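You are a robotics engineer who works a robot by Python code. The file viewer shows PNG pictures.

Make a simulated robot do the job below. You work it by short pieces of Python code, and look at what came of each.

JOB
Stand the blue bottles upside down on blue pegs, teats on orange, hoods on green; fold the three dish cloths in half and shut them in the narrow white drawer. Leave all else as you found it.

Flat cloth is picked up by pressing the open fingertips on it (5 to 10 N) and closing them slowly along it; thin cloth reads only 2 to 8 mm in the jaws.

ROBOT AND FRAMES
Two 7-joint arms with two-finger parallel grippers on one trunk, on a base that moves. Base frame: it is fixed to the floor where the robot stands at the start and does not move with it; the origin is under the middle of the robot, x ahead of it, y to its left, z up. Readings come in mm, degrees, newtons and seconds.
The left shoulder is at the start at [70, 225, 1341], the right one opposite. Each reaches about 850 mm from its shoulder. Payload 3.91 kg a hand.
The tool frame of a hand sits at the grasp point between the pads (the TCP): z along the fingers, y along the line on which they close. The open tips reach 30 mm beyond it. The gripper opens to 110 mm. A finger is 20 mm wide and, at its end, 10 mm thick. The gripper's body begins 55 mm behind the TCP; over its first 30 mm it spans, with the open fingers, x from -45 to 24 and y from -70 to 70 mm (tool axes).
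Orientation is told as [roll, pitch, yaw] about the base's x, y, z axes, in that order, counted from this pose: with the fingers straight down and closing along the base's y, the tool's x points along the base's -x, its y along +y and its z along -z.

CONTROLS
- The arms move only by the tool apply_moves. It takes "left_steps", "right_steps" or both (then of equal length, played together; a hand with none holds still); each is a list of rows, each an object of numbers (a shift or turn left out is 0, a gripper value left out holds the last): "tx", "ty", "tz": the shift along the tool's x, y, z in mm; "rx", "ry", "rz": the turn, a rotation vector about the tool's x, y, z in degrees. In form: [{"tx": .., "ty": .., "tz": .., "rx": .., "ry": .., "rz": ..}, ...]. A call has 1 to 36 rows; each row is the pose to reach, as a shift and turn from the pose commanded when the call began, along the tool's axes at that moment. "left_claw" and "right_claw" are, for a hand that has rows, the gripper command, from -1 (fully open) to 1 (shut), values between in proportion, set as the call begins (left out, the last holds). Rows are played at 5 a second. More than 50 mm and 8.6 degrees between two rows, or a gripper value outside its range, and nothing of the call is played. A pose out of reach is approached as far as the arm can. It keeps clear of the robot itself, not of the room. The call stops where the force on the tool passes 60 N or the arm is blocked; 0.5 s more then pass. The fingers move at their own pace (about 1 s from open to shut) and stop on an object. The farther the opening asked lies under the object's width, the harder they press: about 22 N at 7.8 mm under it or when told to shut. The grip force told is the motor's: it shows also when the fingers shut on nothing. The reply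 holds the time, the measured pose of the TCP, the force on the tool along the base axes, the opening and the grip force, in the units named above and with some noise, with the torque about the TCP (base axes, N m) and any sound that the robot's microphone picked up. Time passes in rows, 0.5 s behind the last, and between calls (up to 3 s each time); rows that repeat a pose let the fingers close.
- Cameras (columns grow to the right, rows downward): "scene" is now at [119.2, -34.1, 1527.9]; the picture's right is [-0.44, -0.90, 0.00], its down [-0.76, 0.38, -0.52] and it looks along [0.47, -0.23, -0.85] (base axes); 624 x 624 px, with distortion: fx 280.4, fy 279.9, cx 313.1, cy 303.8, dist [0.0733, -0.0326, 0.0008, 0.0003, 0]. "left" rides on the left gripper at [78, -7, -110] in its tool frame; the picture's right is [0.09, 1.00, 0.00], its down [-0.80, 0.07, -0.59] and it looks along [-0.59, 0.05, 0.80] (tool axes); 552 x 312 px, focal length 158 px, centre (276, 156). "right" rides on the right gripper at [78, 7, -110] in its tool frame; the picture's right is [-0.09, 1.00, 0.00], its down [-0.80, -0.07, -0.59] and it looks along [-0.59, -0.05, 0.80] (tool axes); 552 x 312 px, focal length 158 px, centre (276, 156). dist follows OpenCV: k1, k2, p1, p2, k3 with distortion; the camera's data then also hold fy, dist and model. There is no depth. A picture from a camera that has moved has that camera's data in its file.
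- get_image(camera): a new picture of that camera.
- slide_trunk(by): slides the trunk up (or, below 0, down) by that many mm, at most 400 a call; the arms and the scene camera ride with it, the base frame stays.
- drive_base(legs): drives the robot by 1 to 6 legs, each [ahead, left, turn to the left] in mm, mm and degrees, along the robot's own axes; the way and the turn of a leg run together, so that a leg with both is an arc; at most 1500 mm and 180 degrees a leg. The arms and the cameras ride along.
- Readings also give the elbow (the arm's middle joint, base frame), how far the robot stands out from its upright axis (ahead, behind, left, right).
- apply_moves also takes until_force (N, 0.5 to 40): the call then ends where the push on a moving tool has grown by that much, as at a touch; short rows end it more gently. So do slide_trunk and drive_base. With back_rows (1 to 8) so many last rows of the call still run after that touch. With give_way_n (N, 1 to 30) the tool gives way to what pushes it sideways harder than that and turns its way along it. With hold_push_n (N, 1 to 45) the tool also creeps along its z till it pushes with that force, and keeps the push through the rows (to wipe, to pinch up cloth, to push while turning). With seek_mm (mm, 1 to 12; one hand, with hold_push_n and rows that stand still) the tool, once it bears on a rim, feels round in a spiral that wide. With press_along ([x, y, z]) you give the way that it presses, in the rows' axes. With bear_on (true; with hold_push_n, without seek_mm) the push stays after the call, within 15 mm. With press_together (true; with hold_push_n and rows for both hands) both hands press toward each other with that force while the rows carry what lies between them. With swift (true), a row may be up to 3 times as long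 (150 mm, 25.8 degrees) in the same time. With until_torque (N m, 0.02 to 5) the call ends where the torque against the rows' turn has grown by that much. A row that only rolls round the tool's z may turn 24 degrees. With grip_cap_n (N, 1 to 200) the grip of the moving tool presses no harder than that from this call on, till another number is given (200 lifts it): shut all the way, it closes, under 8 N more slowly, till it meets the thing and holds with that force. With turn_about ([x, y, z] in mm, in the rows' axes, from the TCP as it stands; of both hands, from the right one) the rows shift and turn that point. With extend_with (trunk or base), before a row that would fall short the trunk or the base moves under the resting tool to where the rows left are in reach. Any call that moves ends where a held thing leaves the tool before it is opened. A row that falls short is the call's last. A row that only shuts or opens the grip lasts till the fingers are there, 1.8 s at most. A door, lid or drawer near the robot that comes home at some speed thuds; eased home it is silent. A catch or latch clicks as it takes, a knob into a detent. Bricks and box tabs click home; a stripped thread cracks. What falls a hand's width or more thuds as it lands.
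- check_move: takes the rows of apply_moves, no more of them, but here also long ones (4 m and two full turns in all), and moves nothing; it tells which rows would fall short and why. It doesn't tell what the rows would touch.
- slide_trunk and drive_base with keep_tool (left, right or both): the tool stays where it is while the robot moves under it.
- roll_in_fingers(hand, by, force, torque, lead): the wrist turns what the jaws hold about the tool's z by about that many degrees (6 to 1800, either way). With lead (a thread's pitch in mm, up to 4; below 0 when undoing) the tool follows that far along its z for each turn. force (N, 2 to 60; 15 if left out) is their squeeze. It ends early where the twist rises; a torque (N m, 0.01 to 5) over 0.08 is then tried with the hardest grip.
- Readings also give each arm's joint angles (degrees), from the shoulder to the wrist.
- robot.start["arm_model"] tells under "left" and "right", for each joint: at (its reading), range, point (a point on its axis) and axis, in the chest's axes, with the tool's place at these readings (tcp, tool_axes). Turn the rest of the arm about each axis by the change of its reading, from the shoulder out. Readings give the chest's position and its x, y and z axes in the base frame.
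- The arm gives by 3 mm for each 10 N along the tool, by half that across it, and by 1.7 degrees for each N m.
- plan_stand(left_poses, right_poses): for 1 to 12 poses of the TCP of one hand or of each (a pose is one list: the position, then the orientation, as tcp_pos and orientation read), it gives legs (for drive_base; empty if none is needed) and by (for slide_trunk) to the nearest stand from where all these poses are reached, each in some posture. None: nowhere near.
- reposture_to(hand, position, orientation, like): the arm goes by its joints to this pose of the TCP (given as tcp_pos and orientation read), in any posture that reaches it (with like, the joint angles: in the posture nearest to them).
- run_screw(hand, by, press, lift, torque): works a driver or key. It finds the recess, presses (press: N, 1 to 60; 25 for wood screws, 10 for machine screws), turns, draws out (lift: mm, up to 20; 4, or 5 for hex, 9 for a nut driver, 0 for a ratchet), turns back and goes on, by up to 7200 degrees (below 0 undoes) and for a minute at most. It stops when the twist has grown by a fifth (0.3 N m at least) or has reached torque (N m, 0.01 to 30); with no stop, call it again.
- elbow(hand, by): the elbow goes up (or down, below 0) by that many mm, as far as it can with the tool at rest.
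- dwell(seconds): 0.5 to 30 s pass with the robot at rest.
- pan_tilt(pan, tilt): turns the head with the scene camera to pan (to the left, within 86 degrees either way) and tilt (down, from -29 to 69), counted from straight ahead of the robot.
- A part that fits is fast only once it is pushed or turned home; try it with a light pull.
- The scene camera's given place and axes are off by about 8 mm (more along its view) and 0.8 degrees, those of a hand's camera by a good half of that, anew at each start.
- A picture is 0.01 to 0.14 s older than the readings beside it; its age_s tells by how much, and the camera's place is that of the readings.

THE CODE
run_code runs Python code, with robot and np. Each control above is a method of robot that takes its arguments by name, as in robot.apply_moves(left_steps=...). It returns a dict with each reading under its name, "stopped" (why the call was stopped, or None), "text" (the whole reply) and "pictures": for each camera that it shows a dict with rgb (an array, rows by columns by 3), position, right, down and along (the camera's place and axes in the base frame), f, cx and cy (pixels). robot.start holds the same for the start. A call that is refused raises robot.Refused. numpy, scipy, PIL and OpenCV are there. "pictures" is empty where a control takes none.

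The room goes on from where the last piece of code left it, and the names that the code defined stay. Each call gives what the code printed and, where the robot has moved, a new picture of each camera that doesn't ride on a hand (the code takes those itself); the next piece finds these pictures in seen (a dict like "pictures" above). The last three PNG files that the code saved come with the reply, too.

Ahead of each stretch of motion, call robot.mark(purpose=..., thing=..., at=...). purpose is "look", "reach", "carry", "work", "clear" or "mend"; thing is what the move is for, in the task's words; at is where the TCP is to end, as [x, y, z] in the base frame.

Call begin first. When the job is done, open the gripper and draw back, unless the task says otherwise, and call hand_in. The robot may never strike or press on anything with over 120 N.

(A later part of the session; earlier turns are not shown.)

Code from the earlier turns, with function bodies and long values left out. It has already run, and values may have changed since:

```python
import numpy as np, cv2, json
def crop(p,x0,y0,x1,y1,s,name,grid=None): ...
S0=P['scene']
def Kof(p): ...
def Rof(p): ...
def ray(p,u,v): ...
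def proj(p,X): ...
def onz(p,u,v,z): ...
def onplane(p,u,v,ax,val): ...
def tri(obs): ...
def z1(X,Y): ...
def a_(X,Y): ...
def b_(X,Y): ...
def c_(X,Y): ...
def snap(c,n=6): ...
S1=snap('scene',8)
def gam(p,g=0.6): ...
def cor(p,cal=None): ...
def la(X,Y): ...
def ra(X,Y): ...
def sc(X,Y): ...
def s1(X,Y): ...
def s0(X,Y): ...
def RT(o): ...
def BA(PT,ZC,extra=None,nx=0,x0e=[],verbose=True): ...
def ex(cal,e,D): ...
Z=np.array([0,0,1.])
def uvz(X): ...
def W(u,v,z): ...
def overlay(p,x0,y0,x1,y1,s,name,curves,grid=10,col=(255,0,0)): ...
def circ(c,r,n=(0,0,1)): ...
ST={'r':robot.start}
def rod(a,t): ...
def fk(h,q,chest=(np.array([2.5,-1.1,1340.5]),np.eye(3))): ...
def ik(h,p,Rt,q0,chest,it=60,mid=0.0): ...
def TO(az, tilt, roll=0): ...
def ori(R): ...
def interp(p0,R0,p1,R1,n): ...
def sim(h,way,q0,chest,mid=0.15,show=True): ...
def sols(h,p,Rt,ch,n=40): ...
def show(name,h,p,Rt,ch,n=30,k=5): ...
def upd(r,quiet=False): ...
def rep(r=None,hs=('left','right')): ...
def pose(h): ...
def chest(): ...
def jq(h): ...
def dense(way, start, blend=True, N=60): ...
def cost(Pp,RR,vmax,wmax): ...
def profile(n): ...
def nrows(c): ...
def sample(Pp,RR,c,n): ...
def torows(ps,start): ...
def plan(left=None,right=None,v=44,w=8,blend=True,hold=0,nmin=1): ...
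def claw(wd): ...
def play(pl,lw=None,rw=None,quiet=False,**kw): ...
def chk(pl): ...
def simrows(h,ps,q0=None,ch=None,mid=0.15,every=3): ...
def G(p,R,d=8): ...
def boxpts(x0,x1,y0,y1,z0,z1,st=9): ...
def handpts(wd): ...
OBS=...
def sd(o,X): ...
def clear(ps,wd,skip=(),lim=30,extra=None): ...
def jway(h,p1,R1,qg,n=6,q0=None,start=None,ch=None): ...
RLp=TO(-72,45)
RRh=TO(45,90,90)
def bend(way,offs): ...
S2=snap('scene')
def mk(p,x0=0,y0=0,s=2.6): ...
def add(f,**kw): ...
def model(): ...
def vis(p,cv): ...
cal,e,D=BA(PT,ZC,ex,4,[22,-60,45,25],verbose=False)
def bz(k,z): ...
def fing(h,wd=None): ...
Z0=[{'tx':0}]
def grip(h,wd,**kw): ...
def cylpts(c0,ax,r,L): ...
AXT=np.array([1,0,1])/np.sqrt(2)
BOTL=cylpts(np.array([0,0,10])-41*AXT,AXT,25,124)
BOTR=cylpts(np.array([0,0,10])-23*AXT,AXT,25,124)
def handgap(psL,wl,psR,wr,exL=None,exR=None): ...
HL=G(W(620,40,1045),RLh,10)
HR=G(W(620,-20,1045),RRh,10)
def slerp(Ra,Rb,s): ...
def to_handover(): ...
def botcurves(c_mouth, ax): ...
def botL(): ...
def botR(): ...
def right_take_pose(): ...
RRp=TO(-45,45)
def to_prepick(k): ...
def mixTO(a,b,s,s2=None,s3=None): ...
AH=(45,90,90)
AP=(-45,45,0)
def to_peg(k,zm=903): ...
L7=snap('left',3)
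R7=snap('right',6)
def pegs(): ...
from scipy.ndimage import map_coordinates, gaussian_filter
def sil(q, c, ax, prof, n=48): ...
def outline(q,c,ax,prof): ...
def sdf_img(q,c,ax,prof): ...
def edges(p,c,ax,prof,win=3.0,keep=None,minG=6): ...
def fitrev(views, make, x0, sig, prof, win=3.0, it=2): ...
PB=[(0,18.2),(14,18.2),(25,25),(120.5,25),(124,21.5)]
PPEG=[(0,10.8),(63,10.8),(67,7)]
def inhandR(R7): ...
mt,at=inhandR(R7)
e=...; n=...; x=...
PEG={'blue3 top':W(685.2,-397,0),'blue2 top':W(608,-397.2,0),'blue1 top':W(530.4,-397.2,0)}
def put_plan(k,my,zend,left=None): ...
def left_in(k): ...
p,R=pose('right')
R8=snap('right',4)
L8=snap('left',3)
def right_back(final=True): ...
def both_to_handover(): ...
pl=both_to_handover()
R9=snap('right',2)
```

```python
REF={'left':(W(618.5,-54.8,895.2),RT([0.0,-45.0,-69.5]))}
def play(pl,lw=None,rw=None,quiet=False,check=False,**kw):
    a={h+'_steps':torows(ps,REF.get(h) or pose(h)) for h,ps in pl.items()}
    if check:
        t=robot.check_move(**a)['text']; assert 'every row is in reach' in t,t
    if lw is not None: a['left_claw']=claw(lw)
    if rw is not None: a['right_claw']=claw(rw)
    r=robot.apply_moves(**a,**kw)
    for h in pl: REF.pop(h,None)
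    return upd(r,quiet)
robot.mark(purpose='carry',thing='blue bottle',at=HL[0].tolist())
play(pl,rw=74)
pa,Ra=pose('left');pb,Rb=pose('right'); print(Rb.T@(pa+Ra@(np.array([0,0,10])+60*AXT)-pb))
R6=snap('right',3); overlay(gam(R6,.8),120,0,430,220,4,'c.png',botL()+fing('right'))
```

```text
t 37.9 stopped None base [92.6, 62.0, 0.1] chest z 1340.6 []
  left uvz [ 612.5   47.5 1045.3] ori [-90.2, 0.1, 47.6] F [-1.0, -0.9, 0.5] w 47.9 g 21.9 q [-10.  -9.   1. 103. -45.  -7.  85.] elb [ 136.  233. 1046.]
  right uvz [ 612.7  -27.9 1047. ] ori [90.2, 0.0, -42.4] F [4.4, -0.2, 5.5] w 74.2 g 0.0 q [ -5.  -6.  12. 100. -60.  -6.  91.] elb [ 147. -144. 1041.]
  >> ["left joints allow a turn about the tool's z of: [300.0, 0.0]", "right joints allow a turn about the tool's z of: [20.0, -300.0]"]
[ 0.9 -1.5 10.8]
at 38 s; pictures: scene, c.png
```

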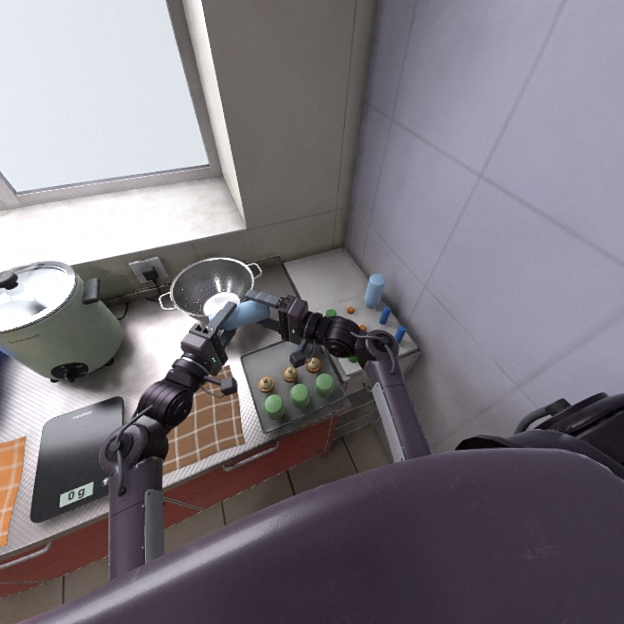

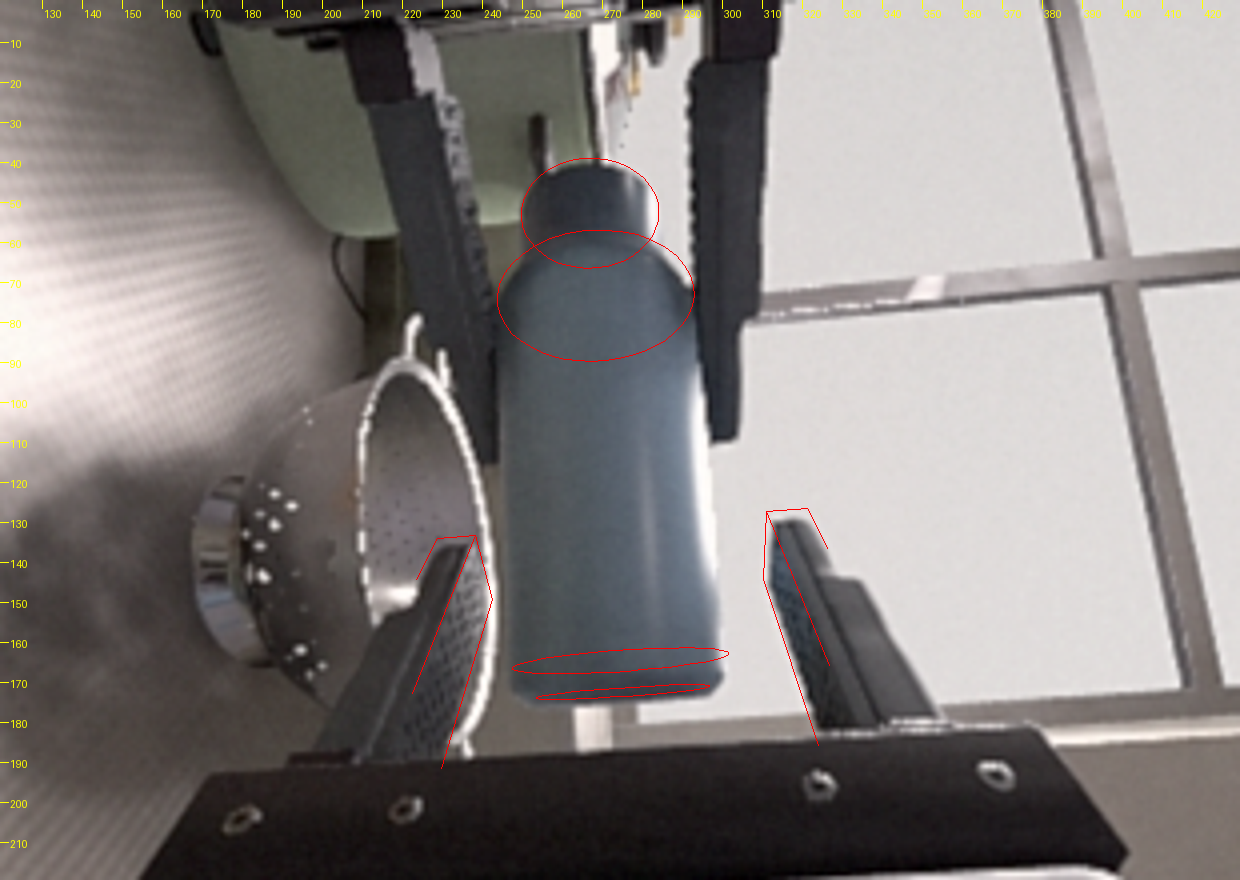

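```python
def take():
    pa,Ra=pose('left');pb,Rb=pose('right'); d=Rb.T@(pa+Ra@(np.array([0,0,10])+60*AXT)-pb)-[0,0,10]; d[1]-=0.5
    row={'tx':float(d[0]),'ty':float(d[1]),'tz':float(d[2])-.4}
    robot.mark(purpose='reach',thing='blue bottle',at=pb.tolist())
    upd(robot.apply_moves(right_steps=[row]*4,right_claw=claw(36)),True)
    assert 45<ST['r']['right_width']<51 and ST['r']['right_grip_force']>15,ST['r']['text']
    robot.mark(purpose='clear',thing='blue bottle',at=pa.tolist())
    grip('left',80); rep()
take()
pl=plan(to_prepick('botR'),to_peg('blue2 top'))
simrows('right',pl['right'],mid=.03,every=5)
clear(pl['left'],80,lim=50); clear(pl['right'],50,extra=BOTR,lim=50); handgap(pl['left'],80,pl['right'],50,None,BOTR); chk(pl)
```

```text
t 39.8 stopped None base [92.6, 62.0, 0.1] chest z 1340.6 []
  left uvz [ 612.7   47.8 1045.6] ori [-90.1, 0.1, 47.6] F [-1.2, -0.9, 0.9] w 79.9 g 0.0 q [-10.  -9.   1. 103. -45.  -7.  85.] elb [ 136.  233. 1046.]
  right uvz [ 611.7  -26.7 1044.9] ori [90.2, 0.0, -42.4] F [5.2, -1.2, 5.4] w 47.2 g 22.2 q [ -5.  -6.  11. 100. -60.  -6.  90.] elb [ 146. -143. 1041.]
  >> ['left_mean force: [-1.24, -0.94, 0.7]', 'right_mean force: [5.27, -1.29, 5.36]', "left joints allow a turn about the tool's z of: [300.0, 0.0]"]
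0 [ 615.2  -39.6 1046. ] [ -6.  -2.   9. 101. -54.  -4.  92.] dq 6 err 0 elb [ 140. -161. 1041.] wr [ 475. -167. 1047.]
5 [ 622.1 -144.8 1056.2] [-16.   6.   3. 116. -20. -17.  76.] dq 7 err 0 elb [  86. -198. 1049.] wr [ 441. -191. 1089.]
10 [ 610.2 -261.  1057.3] [-15.  16.  -3. 122.  13. -44.  48.] dq 6 err 0 elb [  94. -249. 1057.] wr [ 443. -220. 1137.]
15 [ 602.7 -382.1 1017.3] [ -2.  29.  -4. 109.  25. -72.  31.] dq 4 err 0 elb [ 155. -314. 1077.] wr [ 502. -289. 1148.]
16 [ 602.8 -391.3 1011.1] [ -1.  29.  -4. 107.  24. -73.  30.] dq 2 err 0 elb [ 159. -314. 1077.] wr [ 508. -296. 1145.]
clearance {'botR': (41, 16)}
clearance {'botR': (49, 0), 'blue3': (22, 14), 'blue2': (24, 16), 'wall': (25, 16), 'blue1': (46, 16)}
hand gap 14 at row 0
17 rows: every row is in reach
at 40 s; pictures: scene
```

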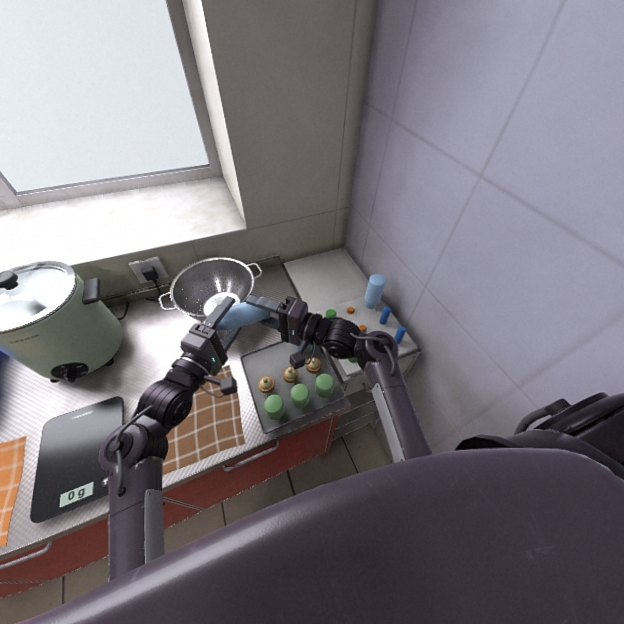

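```python
robot.mark(purpose='carry',thing='blue bottle',at=pl['right'][-1][0].tolist())
play(pl)
L7=snap('left',3);R7=snap('right',6)
mt,at=inhandR(R7)
x,e,n=fitrev([(R7,lambda P:P[1]<38),(R8,None),(S2,None),(S1,None),(S0,None)],lambda x:(bz('blue2 top',815)+W(*x),Z),np.zeros(3),[2,2,1],PPEG,2); print('peg',uvz(D['blue2 top'])+x,e,n)
p,R=pose('right'); print('mouth',uvz(p+R@mt))
overlay(gam(R7,.8),150,0,410,200,5,'c.png',botR()+vis(R7,pegs()))
overlay(L7,100,0,450,200,4,'b.png',vis(L7,model()),20)
```

```text
t 43.7 stopped None base [92.6, 62.0, 0.1] chest z 1340.4 []
  left uvz [599.2 -67.8 972.4] ori [-0.1, -45.0, -69.4] F [-1.5, 0.1, -0.6] w 79.9 g 0.1 q [ 29.  10. -39.  84. -57. -35.  34.] elb [ 333.  310. 1088.]
  right uvz [ 601.4 -392.9 1011. ] ori [-0.1, -45.0, -42.6] F [2.4, 2.2, 2.9] w 47.2 g 22.2 q [  1.  19.  -2. 106.  44. -70.   4.] elb [ 172. -268. 1057.]
  >> ["left joints allow a turn about the tool's z of: [280.0, -80.0]", "right joints allow a turn about the tool's z of: [80.0, -320.0]"]
in hand (mouth y,n; grip y,n; len) [ 1.1 -0.5  1.1 -2.  -0.1] res 0.31 [161]
peg [ 607.8 -397.1  882.2] 0.3887920677661896 [44, 138, 28, 42, 30]
mouth [ 607.5 -397.6  903.1]
at 44 s; pictures: scene, c.png, b.png
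```

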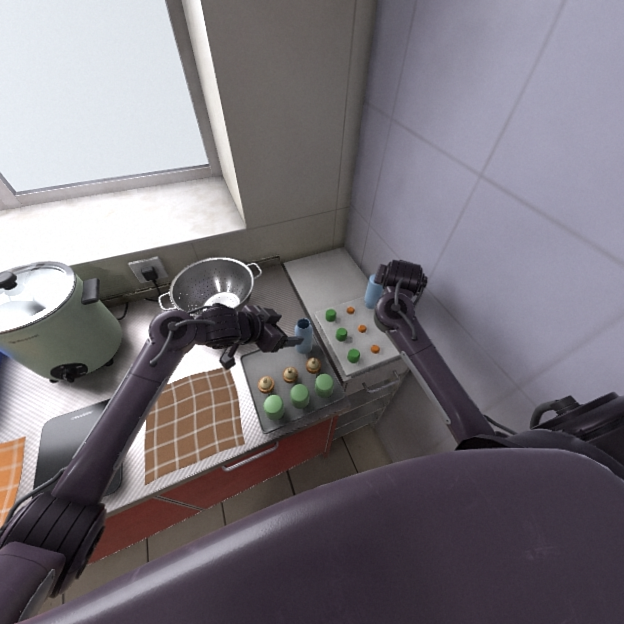

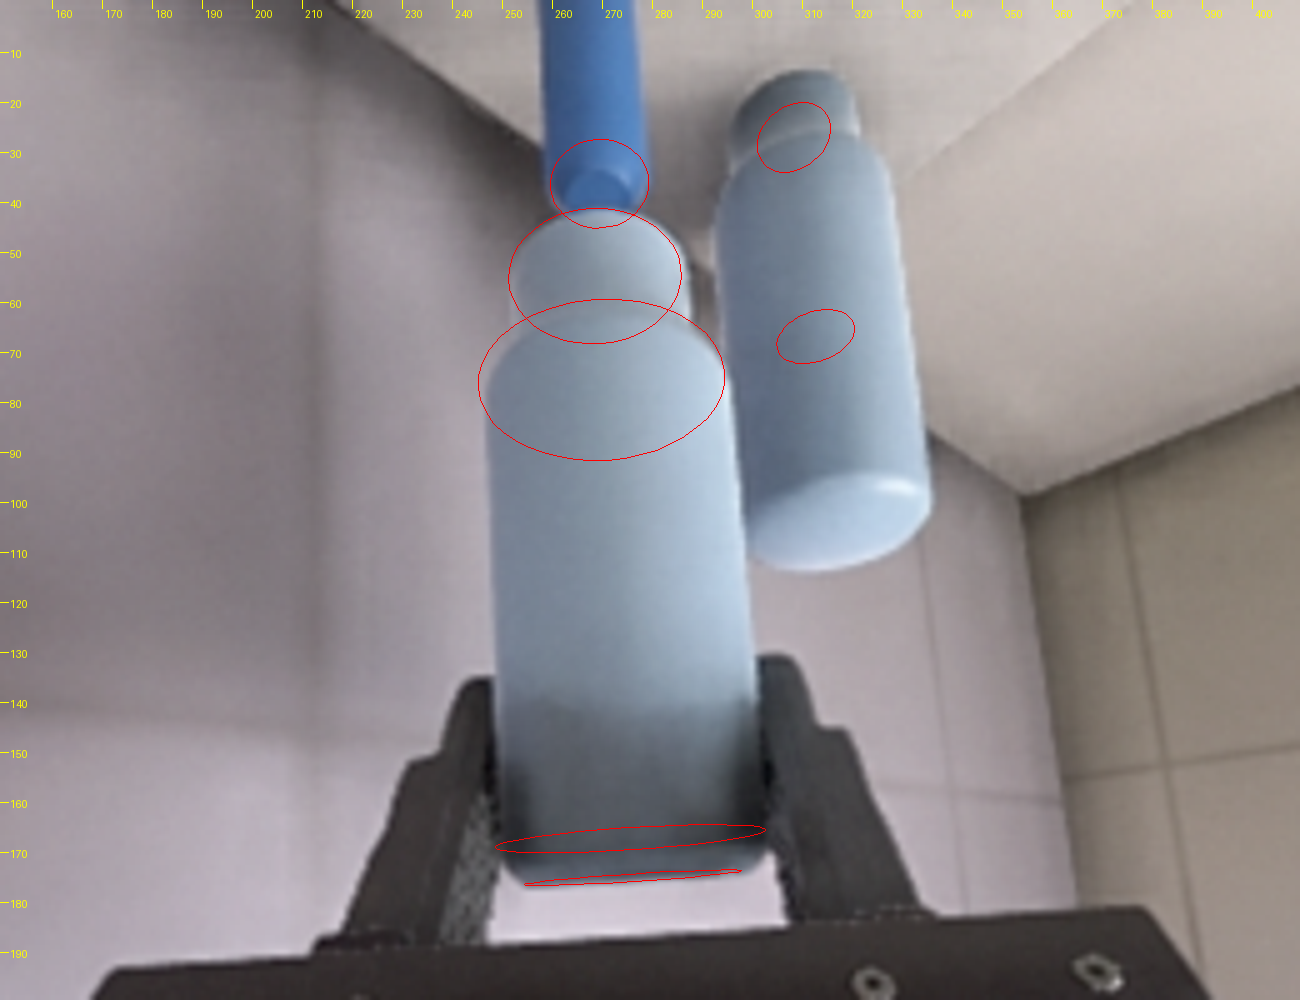

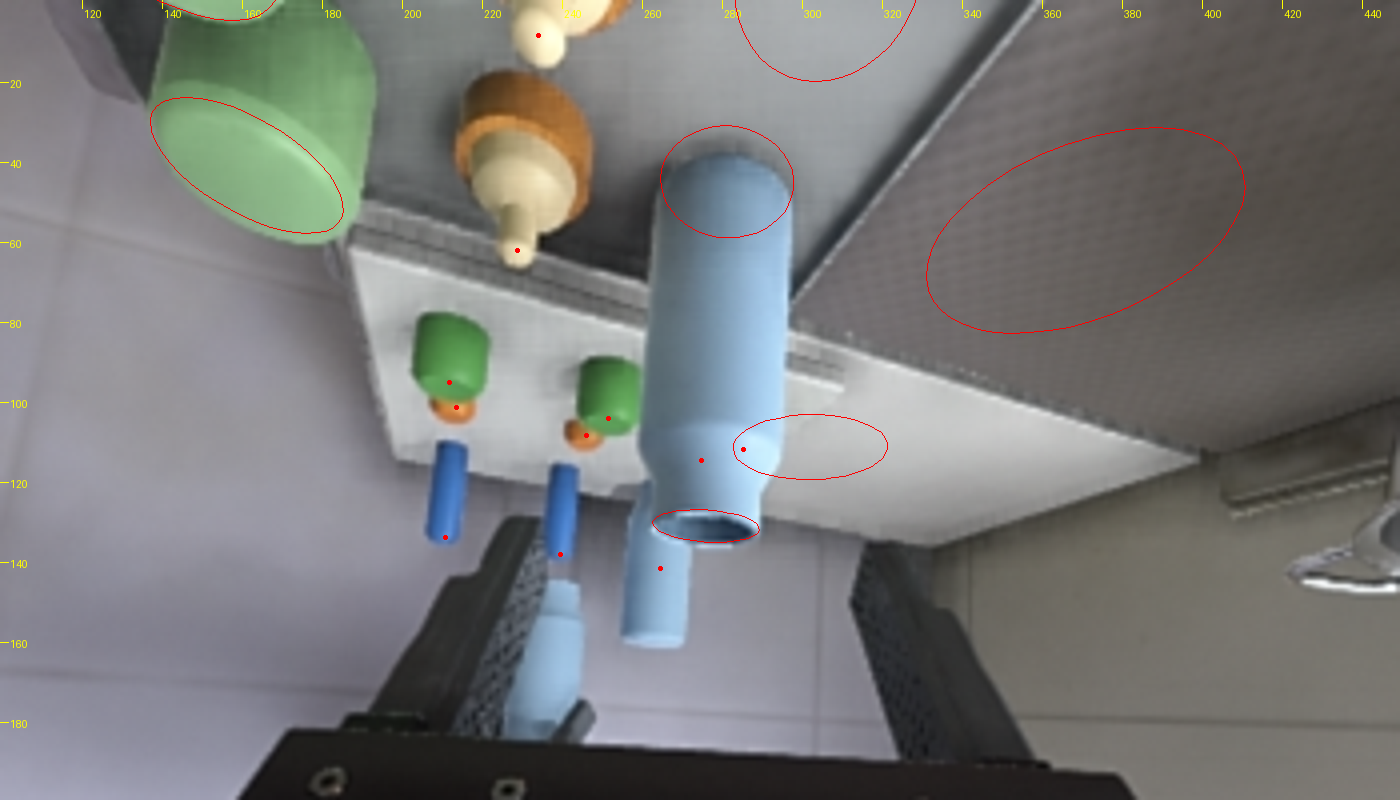

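```python
def set_bottle(k,my,left=None):
    pl=put_plan(k,my,812.3,left)
    clear(pl['right'],62,lim=40)
    robot.mark(purpose='carry',thing='blue bottle',at=pl['right'][-1][0].tolist())
    play(pl,until_force=7)
    p,R=pose('right'); m=uvz(p+R@(np.array([0,my,10])+100.5*AXT)); print('mouth',m); return m
PL_in=left_in('botR')
m=set_bottle('blue2 top',1.1,PL_in)
R8b=snap('right',4);L8b=snap('left',3)
overlay(gam(R8b,.8),100,0,450,200,4,'c.png',botR()+vis(R8b,pegs()))
overlay(L8b,100,0,450,200,4,'b.png',vis(L8b,model())+fing('left'),20)
if m[2]<816 and np.linalg.norm(pose('left')[0]-PL_in[-1][0])<2:
    REF['left']=pose('left')
    robot.mark(purpose='clear',thing='blue bottle',at=pose('right')[0].tolist())
    upd(robot.apply_moves(left_steps=Z0,right_steps=Z0,left_claw=claw(36),right_claw=claw(62)))
    OBS.pop('botR'); OBS['blue2']=('cyl',[608,-397,25,814,938])
    pl=both_to_handover()
    clear(pl['left'],50,lim=50,extra=BOTL); clear(pl['right'],74,lim=50); handgap(pl['left'],50,pl['right'][:-4],74,BOTL); chk(pl)
```

```text
clearance {'wall': (19, 0), 'blue3': (11, 4), 'blue2': (21, 7)}
t 48.6 stopped None base [92.6, 62.0, 0.1] chest z 1340.5 []
  left uvz [ 619.  -123.8  895.3] ori [-0.1, -44.9, -69.4] F [-0.9, -0.2, 0.4] w 79.9 g 0.1 q [ 33.  -0. -46.  60. -41. -27.  20.] elb [ 347.  256. 1098.]
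  right uvz [ 603.  -392.3  921.9] ori [0.1, -45.3, -42.7] F [2.9, 2.1, 9.0] w 47.2 g 21.7 q [ -2.  10.   3.  95.  34. -54.   9.] elb [ 161. -226. 1045.]
  >> ["left joints allow a turn about the tool's z of: [280.0, -50.0]", "right joints allow a turn about the tool's z of: [60.0, -340.0]"]
mouth [ 609.2 -396.8  814.4]
t 50.9 stopped None base [92.6, 62.0, 0.1] chest z 1340.4 []
  left uvz [ 618.9 -124.1  895.5] ori [0.3, -45.0, -69.6] F [-0.8, 1.2, 0.4] w 47.9 g 22.0 q [ 33.   0. -46.  61. -41. -27.  20.] elb [ 347.  257. 1097.]
  right uvz [ 603.3 -391.4  921.9] ori [0.1, -44.8, -42.7] F [4.3, 1.9, 2.5] w 62.4 g 0.1 q [ -1.  10.   3.  95.  34. -55.   9.] elb [ 162. -225. 1045.]
  >> ['left_mean force: [-1.28, 1.0, -0.35]', 'right_mean force: [3.85, 1.44, 2.78]', "left joints allow a turn about the tool's z of: [280.0, -50.0]", "right joints allow a turn about the tool's z of: [60.0, -340.0]"]
clearance {'counter': (22, 0), 'tray': (10, 0), 'cab': (41, 0), 'teatR': (23, 0)}
clearance {'wall': (23, 0), 'blue1': (45, 0), 'blue2': (11, 0), 'blue3': (20, 0)}
hand gap 51 at row 15
20 rows: every row is in reach
at 51 s; pictures: scene, c.png, b.png
```

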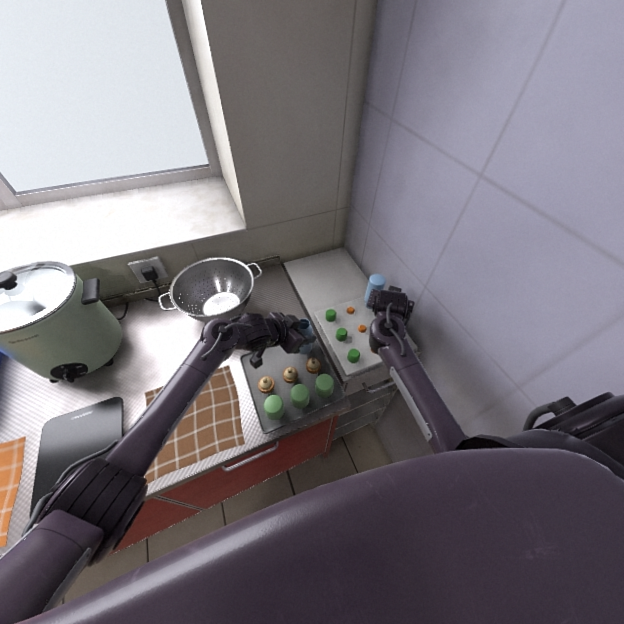

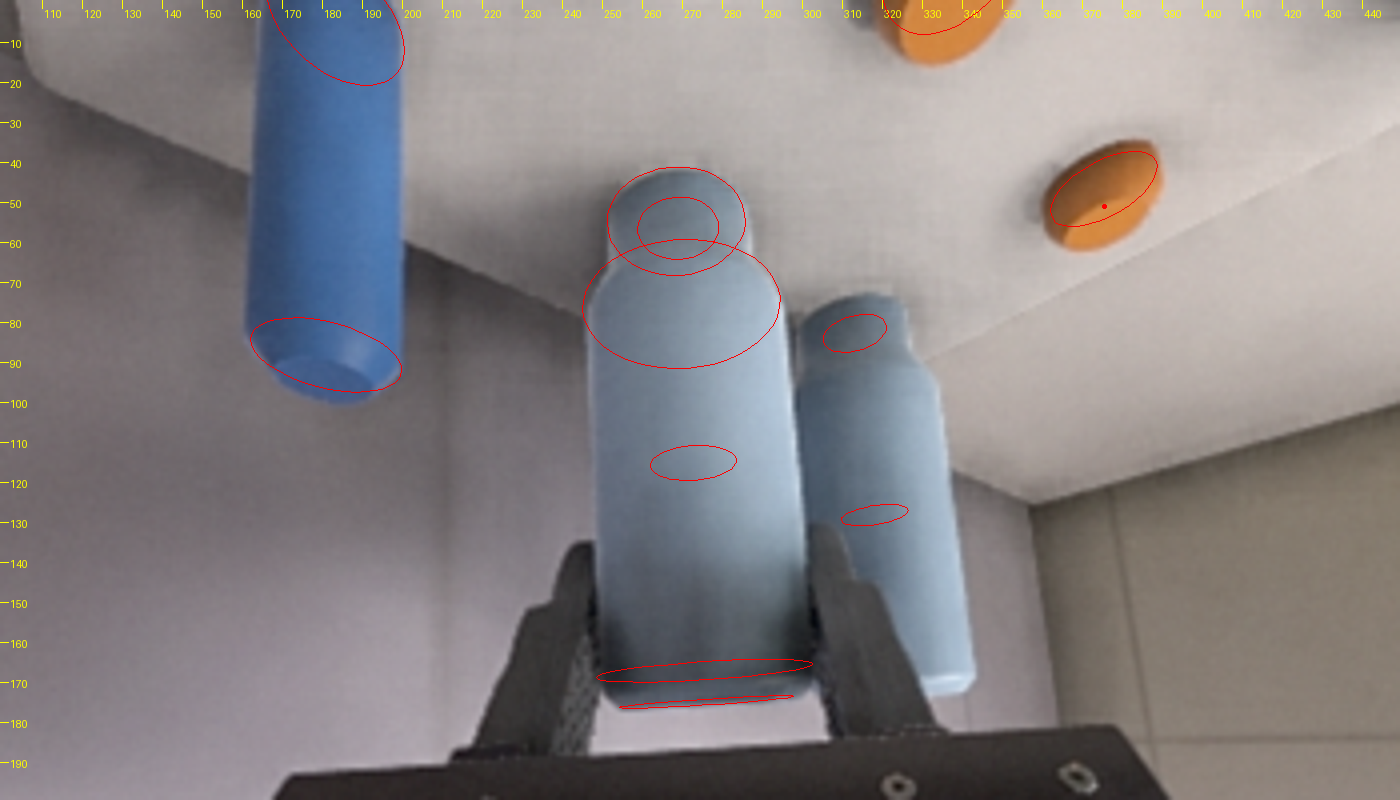

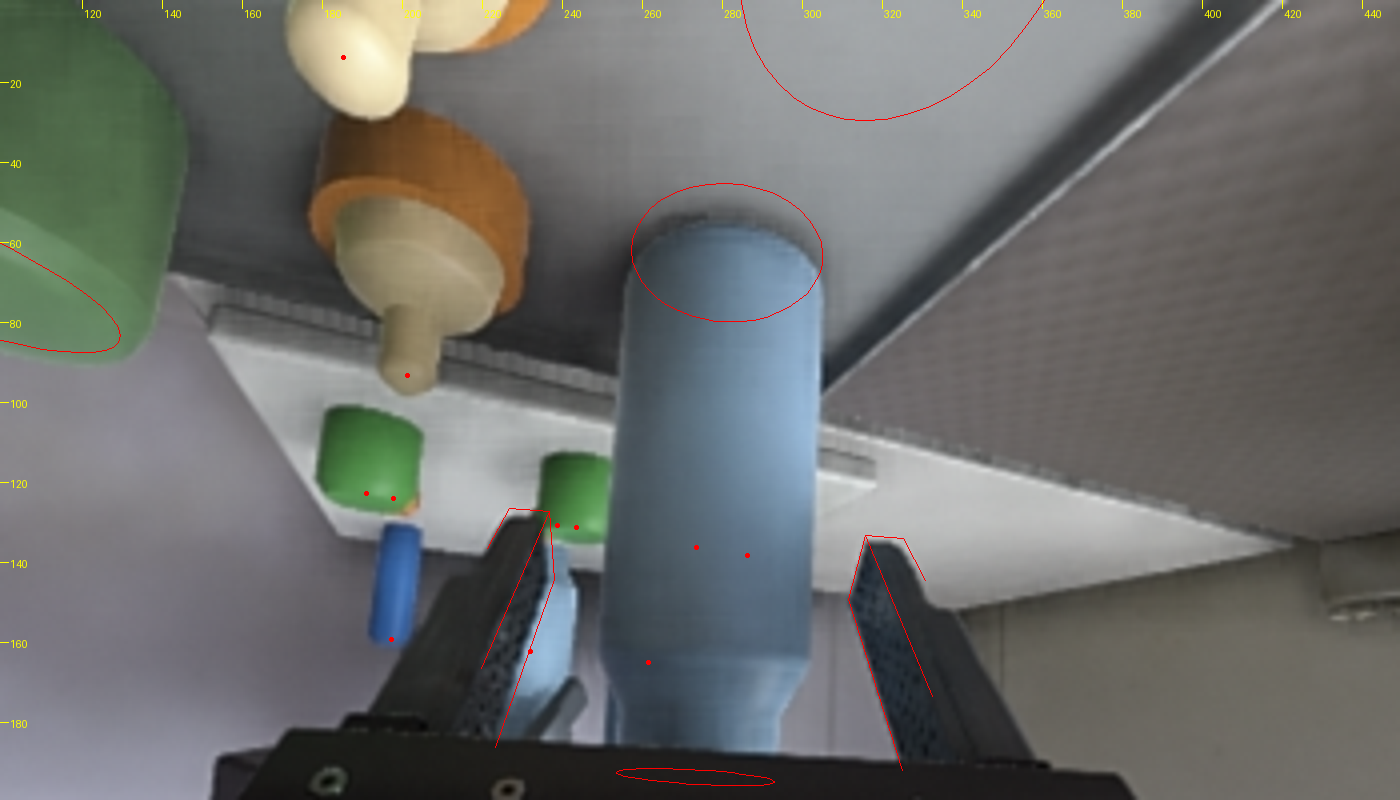

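```python
robot.mark(purpose='carry',thing='blue bottle',at=HL[0].tolist())
play(pl,rw=74)
pa,Ra=pose('left');pb,Rb=pose('right'); d=Rb.T@(pa+Ra@(np.array([0,0,10])+60*AXT)-pb); print(d)
R6=snap('right',3); overlay(gam(R6,.8),120,0,430,220,4,'c.png',botL()+fing('right'))
assert np.linalg.norm(d-[0,0,10])<4
take()
RLc=TO(-90,0); 
p,R=pose('left')
wl=[(p-45*R[:,2],R),(W(590,170,1020),TO(-45,60,-50)),(W(605,255,975),TO(-45,25,5)),(W(622,288,930),RLc)]
pl=plan(wl,to_peg('blue1 top'))
simrows('right',pl['right'],mid=.03,every=5);simrows('left',pl['left'],mid=.03,every=5)
clear(pl['left'],80,lim=50); clear(pl['right'],50,extra=BOTR,lim=50); handgap(pl['left'],80,pl['right'],50,None,BOTR); chk(pl)
S9=snap('scene',3); crop(S9,0,220,312,532,4,'a.png',20)
```

```text
t 56.0 stopped None base [92.6, 62.0, 0.1] chest z 1340.7 []
  left uvz [ 612.7   47.2 1044.8] ori [-90.4, 0.0, 47.6] F [-2.3, -0.7, -0.3] w 47.9 g 22.2 q [-10.  -8.   1. 102. -44.  -7.  85.] elb [ 136.  236. 1045.]
  right uvz [ 611.5  -27.5 1041.9] ori [89.8, -0.1, -42.3] F [5.2, -0.9, 5.1] w 74.2 g 0.2 q [ -5.  -6.  12.  99. -60.  -6.  90.] elb [ 146. -143. 1042.]
  >> ["left joints allow a turn about the tool's z of: [300.0, 0.0]", "right joints allow a turn about the tool's z of: [20.0, -300.0]"]
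[-0.6  3.3 11.4]
t 57.7 stopped None base [92.6, 62.0, 0.1] chest z 1340.7 []
  left uvz [ 613.    47.3 1045.2] ori [-90.3, 0.0, 47.6] F [-2.3, -0.5, 0.3] w 79.9 g 0.1 q [-10.  -8.   1. 102. -44.  -7.  86.] elb [ 137.  236. 1045.]
  right uvz [ 612.1  -26.6 1044.5] ori [89.7, 0.0, -42.3] F [5.9, -0.9, 5.3] w 47.5 g 22.4 q [ -5.  -6.  12. 100. -60.  -6.  90.] elb [ 147. -143. 1042.]
  >> ['left_mean force: [-2.29, -0.54, -0.42]', 'right_mean force: [5.86, -0.92, 5.2]', "left joints allow a turn about the tool's z of: [300.0, 0.0]"]
0 [ 614.8  -35.9 1045.3] [ -6.  -2.   9. 101. -55.  -4.  92.] dq 5 err 0 elb [ 142. -161. 1041.] wr [ 476. -166. 1047.]
5 [ 615.2 -115.  1054.1] [-16.   6.   4. 114. -28. -12.  85.] dq 5 err 0 elb [  90. -199. 1049.] wr [ 441. -188. 1078.]
10 [ 596.6 -192.8 1057.5] [-22.  12.   1. 124.  -5. -28.  68.] dq 5 err 0 elb [  60. -229. 1061.] wr [ 415. -202. 1113.]
15 [ 561.9 -277.2 1055.4] [-24.  20.  -1. 129.  17. -47.  46.] dq 5 err 0 elb [  53. -266. 1074.] wr [ 402. -227. 1144.]
20 [ 527.6 -369.4 1025.8] [-21.  28.   2. 124.  28. -68.  31.] dq 4 err 0 elb [  72. -310. 1088.] wr [ 419. -278. 1152.]
22 [ 525.  -391.2 1011.1] [-19.  27.   4. 121.  25. -71.  29.] dq 1 err 0 elb [  81. -306. 1083.] wr [ 430. -296. 1145.]
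0 [ 599.6   58.7 1045.2] [-12.  -4.  -1. 105. -42.  -5.  89.] dq 5 err 0 elb [ 127.  261. 1044.] wr [ 465.  193. 1044.]
5 [ 586.3  145.  1030.5] [-11.  21.  -1. 115. -45. -15.  89.] dq 4 err 0 elb [ 144.  390. 1062.] wr [ 466.  277. 1096.]
10 [ 594.9  205.3 1005.4] [  4.  42. -10. 111. -58. -21.  81.] dq 4 err 0 elb [ 217.  477. 1118.] wr [ 505.  313. 1134.]
15 [604.7 254.  975.9] [ 32.  53. -38. 102. -69. -24.  66.] dq 6 err 0 elb [ 296.  507. 1187.] wr [ 547.  313. 1147.]
20 [618.7 284.  938.4] [ 63.  45. -75.  81. -78. -16.  40.] dq 8 err 0 elb [ 383.  471. 1243.] wr [ 612.  297. 1128.]
22 [622. 288. 930.] [ 70.  42. -87.  77. -77. -12.  36.] dq 5 err 0 elb [ 402.  457. 1262.] wr [ 622.  288. 1120.]
clearance {}
clearance {'blue2': (21, 20), 'blue1': (24, 22), 'wall': (25, 22)}
hand gap 14 at row 0
23 rows: every row is in reach
at 58 s; pictures: scene, c.png, a.png
```

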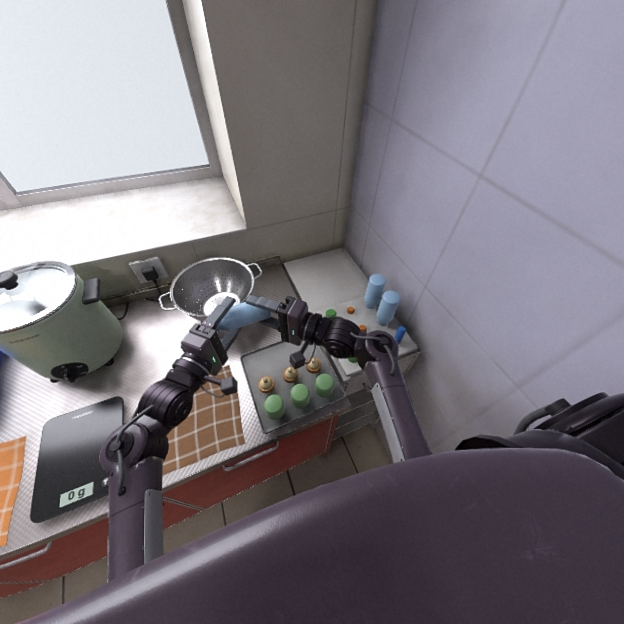

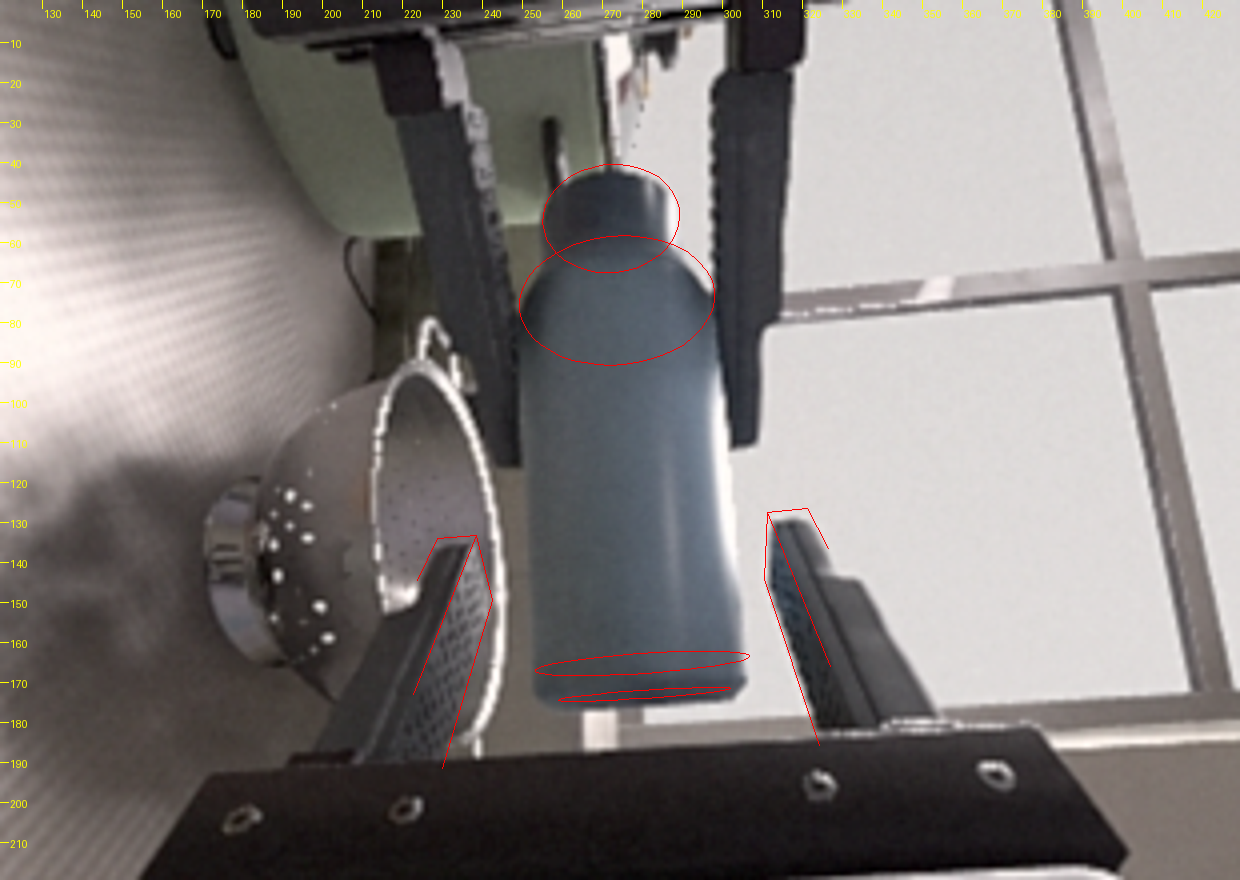

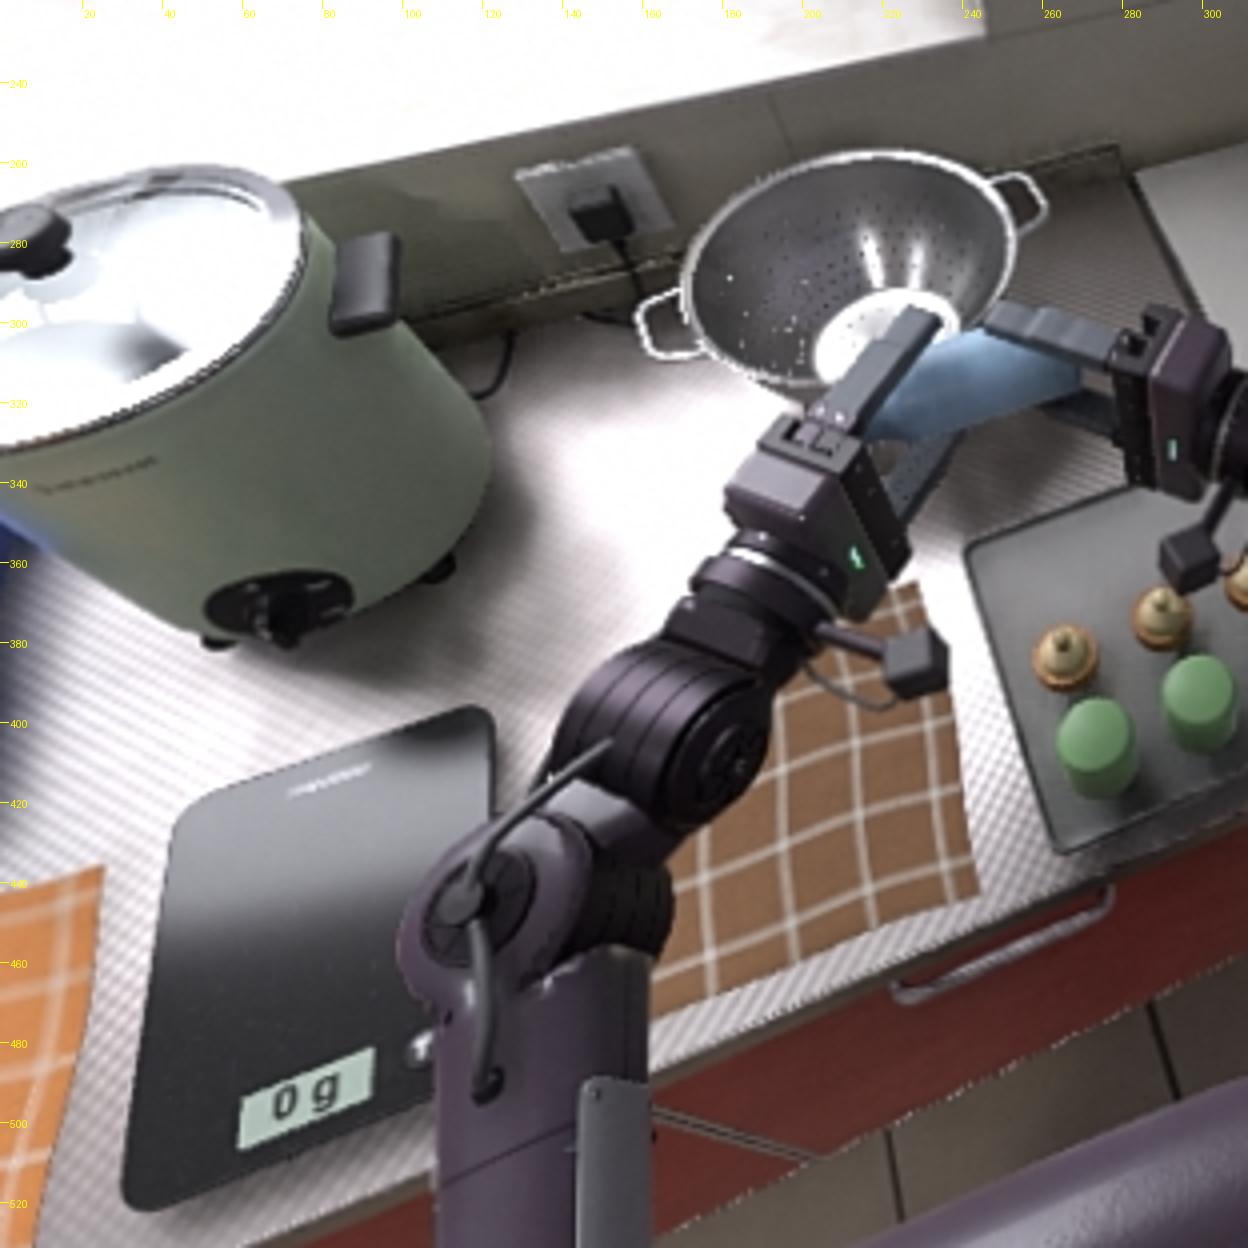

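```python
def T(*obs):
    X,e=tri([(cor(p),u,v) for p,u,v in obs]); return uvz(X),e
s9=mk(S9,0,220,4)
print('knob',T(s9(25,238),s1(598,435)))
print('cooker handle',T(s9(367,283),s1(660,497),s0(33,488)))
print('dial',T(s9(282,608),s1(572,577),s0(33,658)))
print('foot R',T(s9(440,575),s1(611,598),s0(113,637)))
print('col hR',T(s9(1040,200),s1(903,606),s0(404,428)))
print('col hL',T(s9(643,335),s1(720,566),s0(194,507)))
for X,Y in [(495,708),(170,805),(122,1210)]: print('scale',uvz(onz(cor(S9),*s9(X,Y)[1:],815)))
wl=[(p-45*R[:,2],R),(W(590,170,1020),TO(-30,62,-45)),(W(598,255,980),TO(-15,28,25)),(W(602,290,940),RLc)]
pl=plan(wl,to_peg('blue1 top'))
simrows('left',pl['left'],mid=.03,every=3); chk(pl); handgap(pl['left'],80,pl['right'],50,None,BOTR)
```

```text
knob (array([ 874.6,  457.6, 1080.3]), [array([-0.2, -0.1]), array([0.1, 0.1])])
cooker handle (array([ 851.8,  329. , 1014. ]), [array([-0.2, -0.1]), array([ 0.2, -0. ]), array([0. , 0.3])])
dial (array([756.4, 451.7, 856.3]), [array([-0.3, -0.5]), array([0.3, 0.5]), array([-0.7,  0.2])])
foot R (array([751.6, 368.7, 845.8]), [array([-0.3, -0.3]), array([0.3, 0.3]), array([-0.4,  0.2])])
col hR (array([876.7, -81.7, 920.8]), [array([-0.4, -0.8]), array([0.5, 1.5]), array([-0.9, -0.2])])
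col hL (array([806.8, 198.9, 954.2]), [array([0.8, 0.2]), array([ 0., -1.]), array([0.2, 0.8])])
scale [658.2 349.1 815. ]
scale [668.6 523.4 815. ]
scale [453.5 517.8 815. ]
0 [ 599.7   58.6 1045.2] [-12.  -4.  -1. 105. -42.  -5.  89.] dq 5 err 0 elb [ 127.  261. 1044.] wr [ 465.  193. 1044.]
3 [ 582.9  117.  1040.2] [-16.  10.  -1. 115. -38. -12.  89.] dq 5 err 0 elb [ 110.  333. 1051.] wr [ 445.  244. 1074.]
6 [ 588.1  154.8 1026.2] [-16.  18.  -4. 120. -31. -26.  78.] dq 5 err 0 elb [ 117.  375. 1061.] wr [ 445.  255. 1101.]
9 [ 591.8  189.5 1012.8] [-11.  28.  -5. 120. -37. -37.  72.] dq 6 err 0 elb [ 148.  420. 1076.] wr [ 460.  271. 1122.]
12 [594.8 222.3 999. ] [  1.  38.  -9. 116. -55. -41.  73.] dq 5 err 0 elb [ 202.  461. 1103.] wr [ 486.  287. 1140.]
15 [597.4 249.  984.3] [ 15.  45. -22. 111. -67. -45.  72.] dq 5 err 0 elb [ 256.  485. 1137.] wr [ 507.  283. 1148.]
18 [599.4 268.2 968.7] [ 33.  50. -39. 103. -75. -36.  63.] dq 6 err 0 elb [ 304.  497. 1180.] wr [ 540.  293. 1147.]
21 [601.1 283.2 951.8] [ 53.  50. -62.  91. -80. -23.  48.] dq 8 err 0 elb [ 353.  490. 1224.] wr [ 579.  298. 1140.]
24 [602. 290. 940.] [ 69.  46. -85.  84. -79. -13.  38.] dq 6 err 0 elb [ 390.  472. 1262.] wr [ 602.  290. 1130.]
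25 rows: every row is in reach
hand gap 14 at row 0
at 58 s; pictures: scene
```

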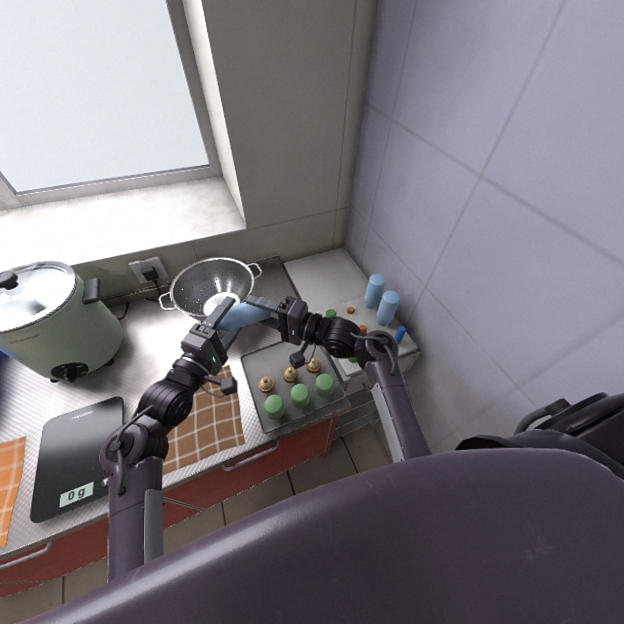

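```python
OBS['cooker']=('cyl',[870,455,130,800,1090]); OBS['cookerh']=('box',[815,890,305,360,990,1030]); OBS['colander']=('cyl',[850,60,122,800,945]); OBS['scale']=('box',[440,672,345,528,800,818])
wl=[(p-45*R[:,2],R),(W(590,170,1020),TO(-38,58,-45)),(W(598,255,980),TO(-30,24,15)),(W(602,290,940),RLc)]
pl=plan(wl,to_peg('blue1 top'),w=8.4)
clear(pl['left'],80,lim=80)
robot.mark(purpose='carry',thing='blue bottle',at=pl['right'][-1][0].tolist())
play(pl,check=True)
L10=snap('left',4);R7=snap('right',6)
mt,at=inhandR(R7)
x,e,n=fitrev([(R7,lambda P:P[1]<38),(R8b,None),(S2,None),(S1,None),(S0,None)],lambda x:(bz('blue1 top',815)+W(*x),Z),np.zeros(3),[2,2,1],PPEG,2); print('peg',uvz(D['blue1 top'])+x,e,n)
p,R=pose('right'); print('mouth',uvz(p+R@mt))
overlay(gam(R7,.8),150,0,410,200,5,'c.png',botR()+vis(R7,pegs()))
overlay(L10,0,0,552,312,2.6,'b.png',vis(L10,[np.array([D[k] for k in ['br fr','br fl','br bl','br br','br fr']])]),20)
```

```text
clearance {}
t 62.8 stopped None base [92.6, 62.0, 0.1] chest z 1340.4 []
  left uvz [601.9 290.9 940.3] ori [0.0, 0.1, -87.6] F [-1.3, 0.7, -0.9] w 79.9 g 0.1 q [ 67.  46. -81.  84. -80. -15.  38.] elb [ 385.  474. 1256.]
  right uvz [ 525.5 -391.1 1010.7] ori [0.5, -45.2, -42.8] F [3.0, 1.9, 2.1] w 47.5 g 21.9 q [-13.  12.   6. 120.  44. -67.  -3.] elb [ 102. -235. 1051.]
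  >> ["left joints allow a turn about the tool's z of: [220.0, -130.0]", "right joints allow a turn about the tool's z of: [60.0, -320.0]"]
in hand (mouth y,n; grip y,n; len) [ 0.8  0.6  1.  -2.8 -1.2] res 0.28 [161]
peg [ 529.7 -396.9  882.3] 0.3053779900074005 [44, 134, 29, 46, 29]
mouth [ 531.4 -394.9  903.9]
at 63 s; pictures: scene, c.png, b.png
```

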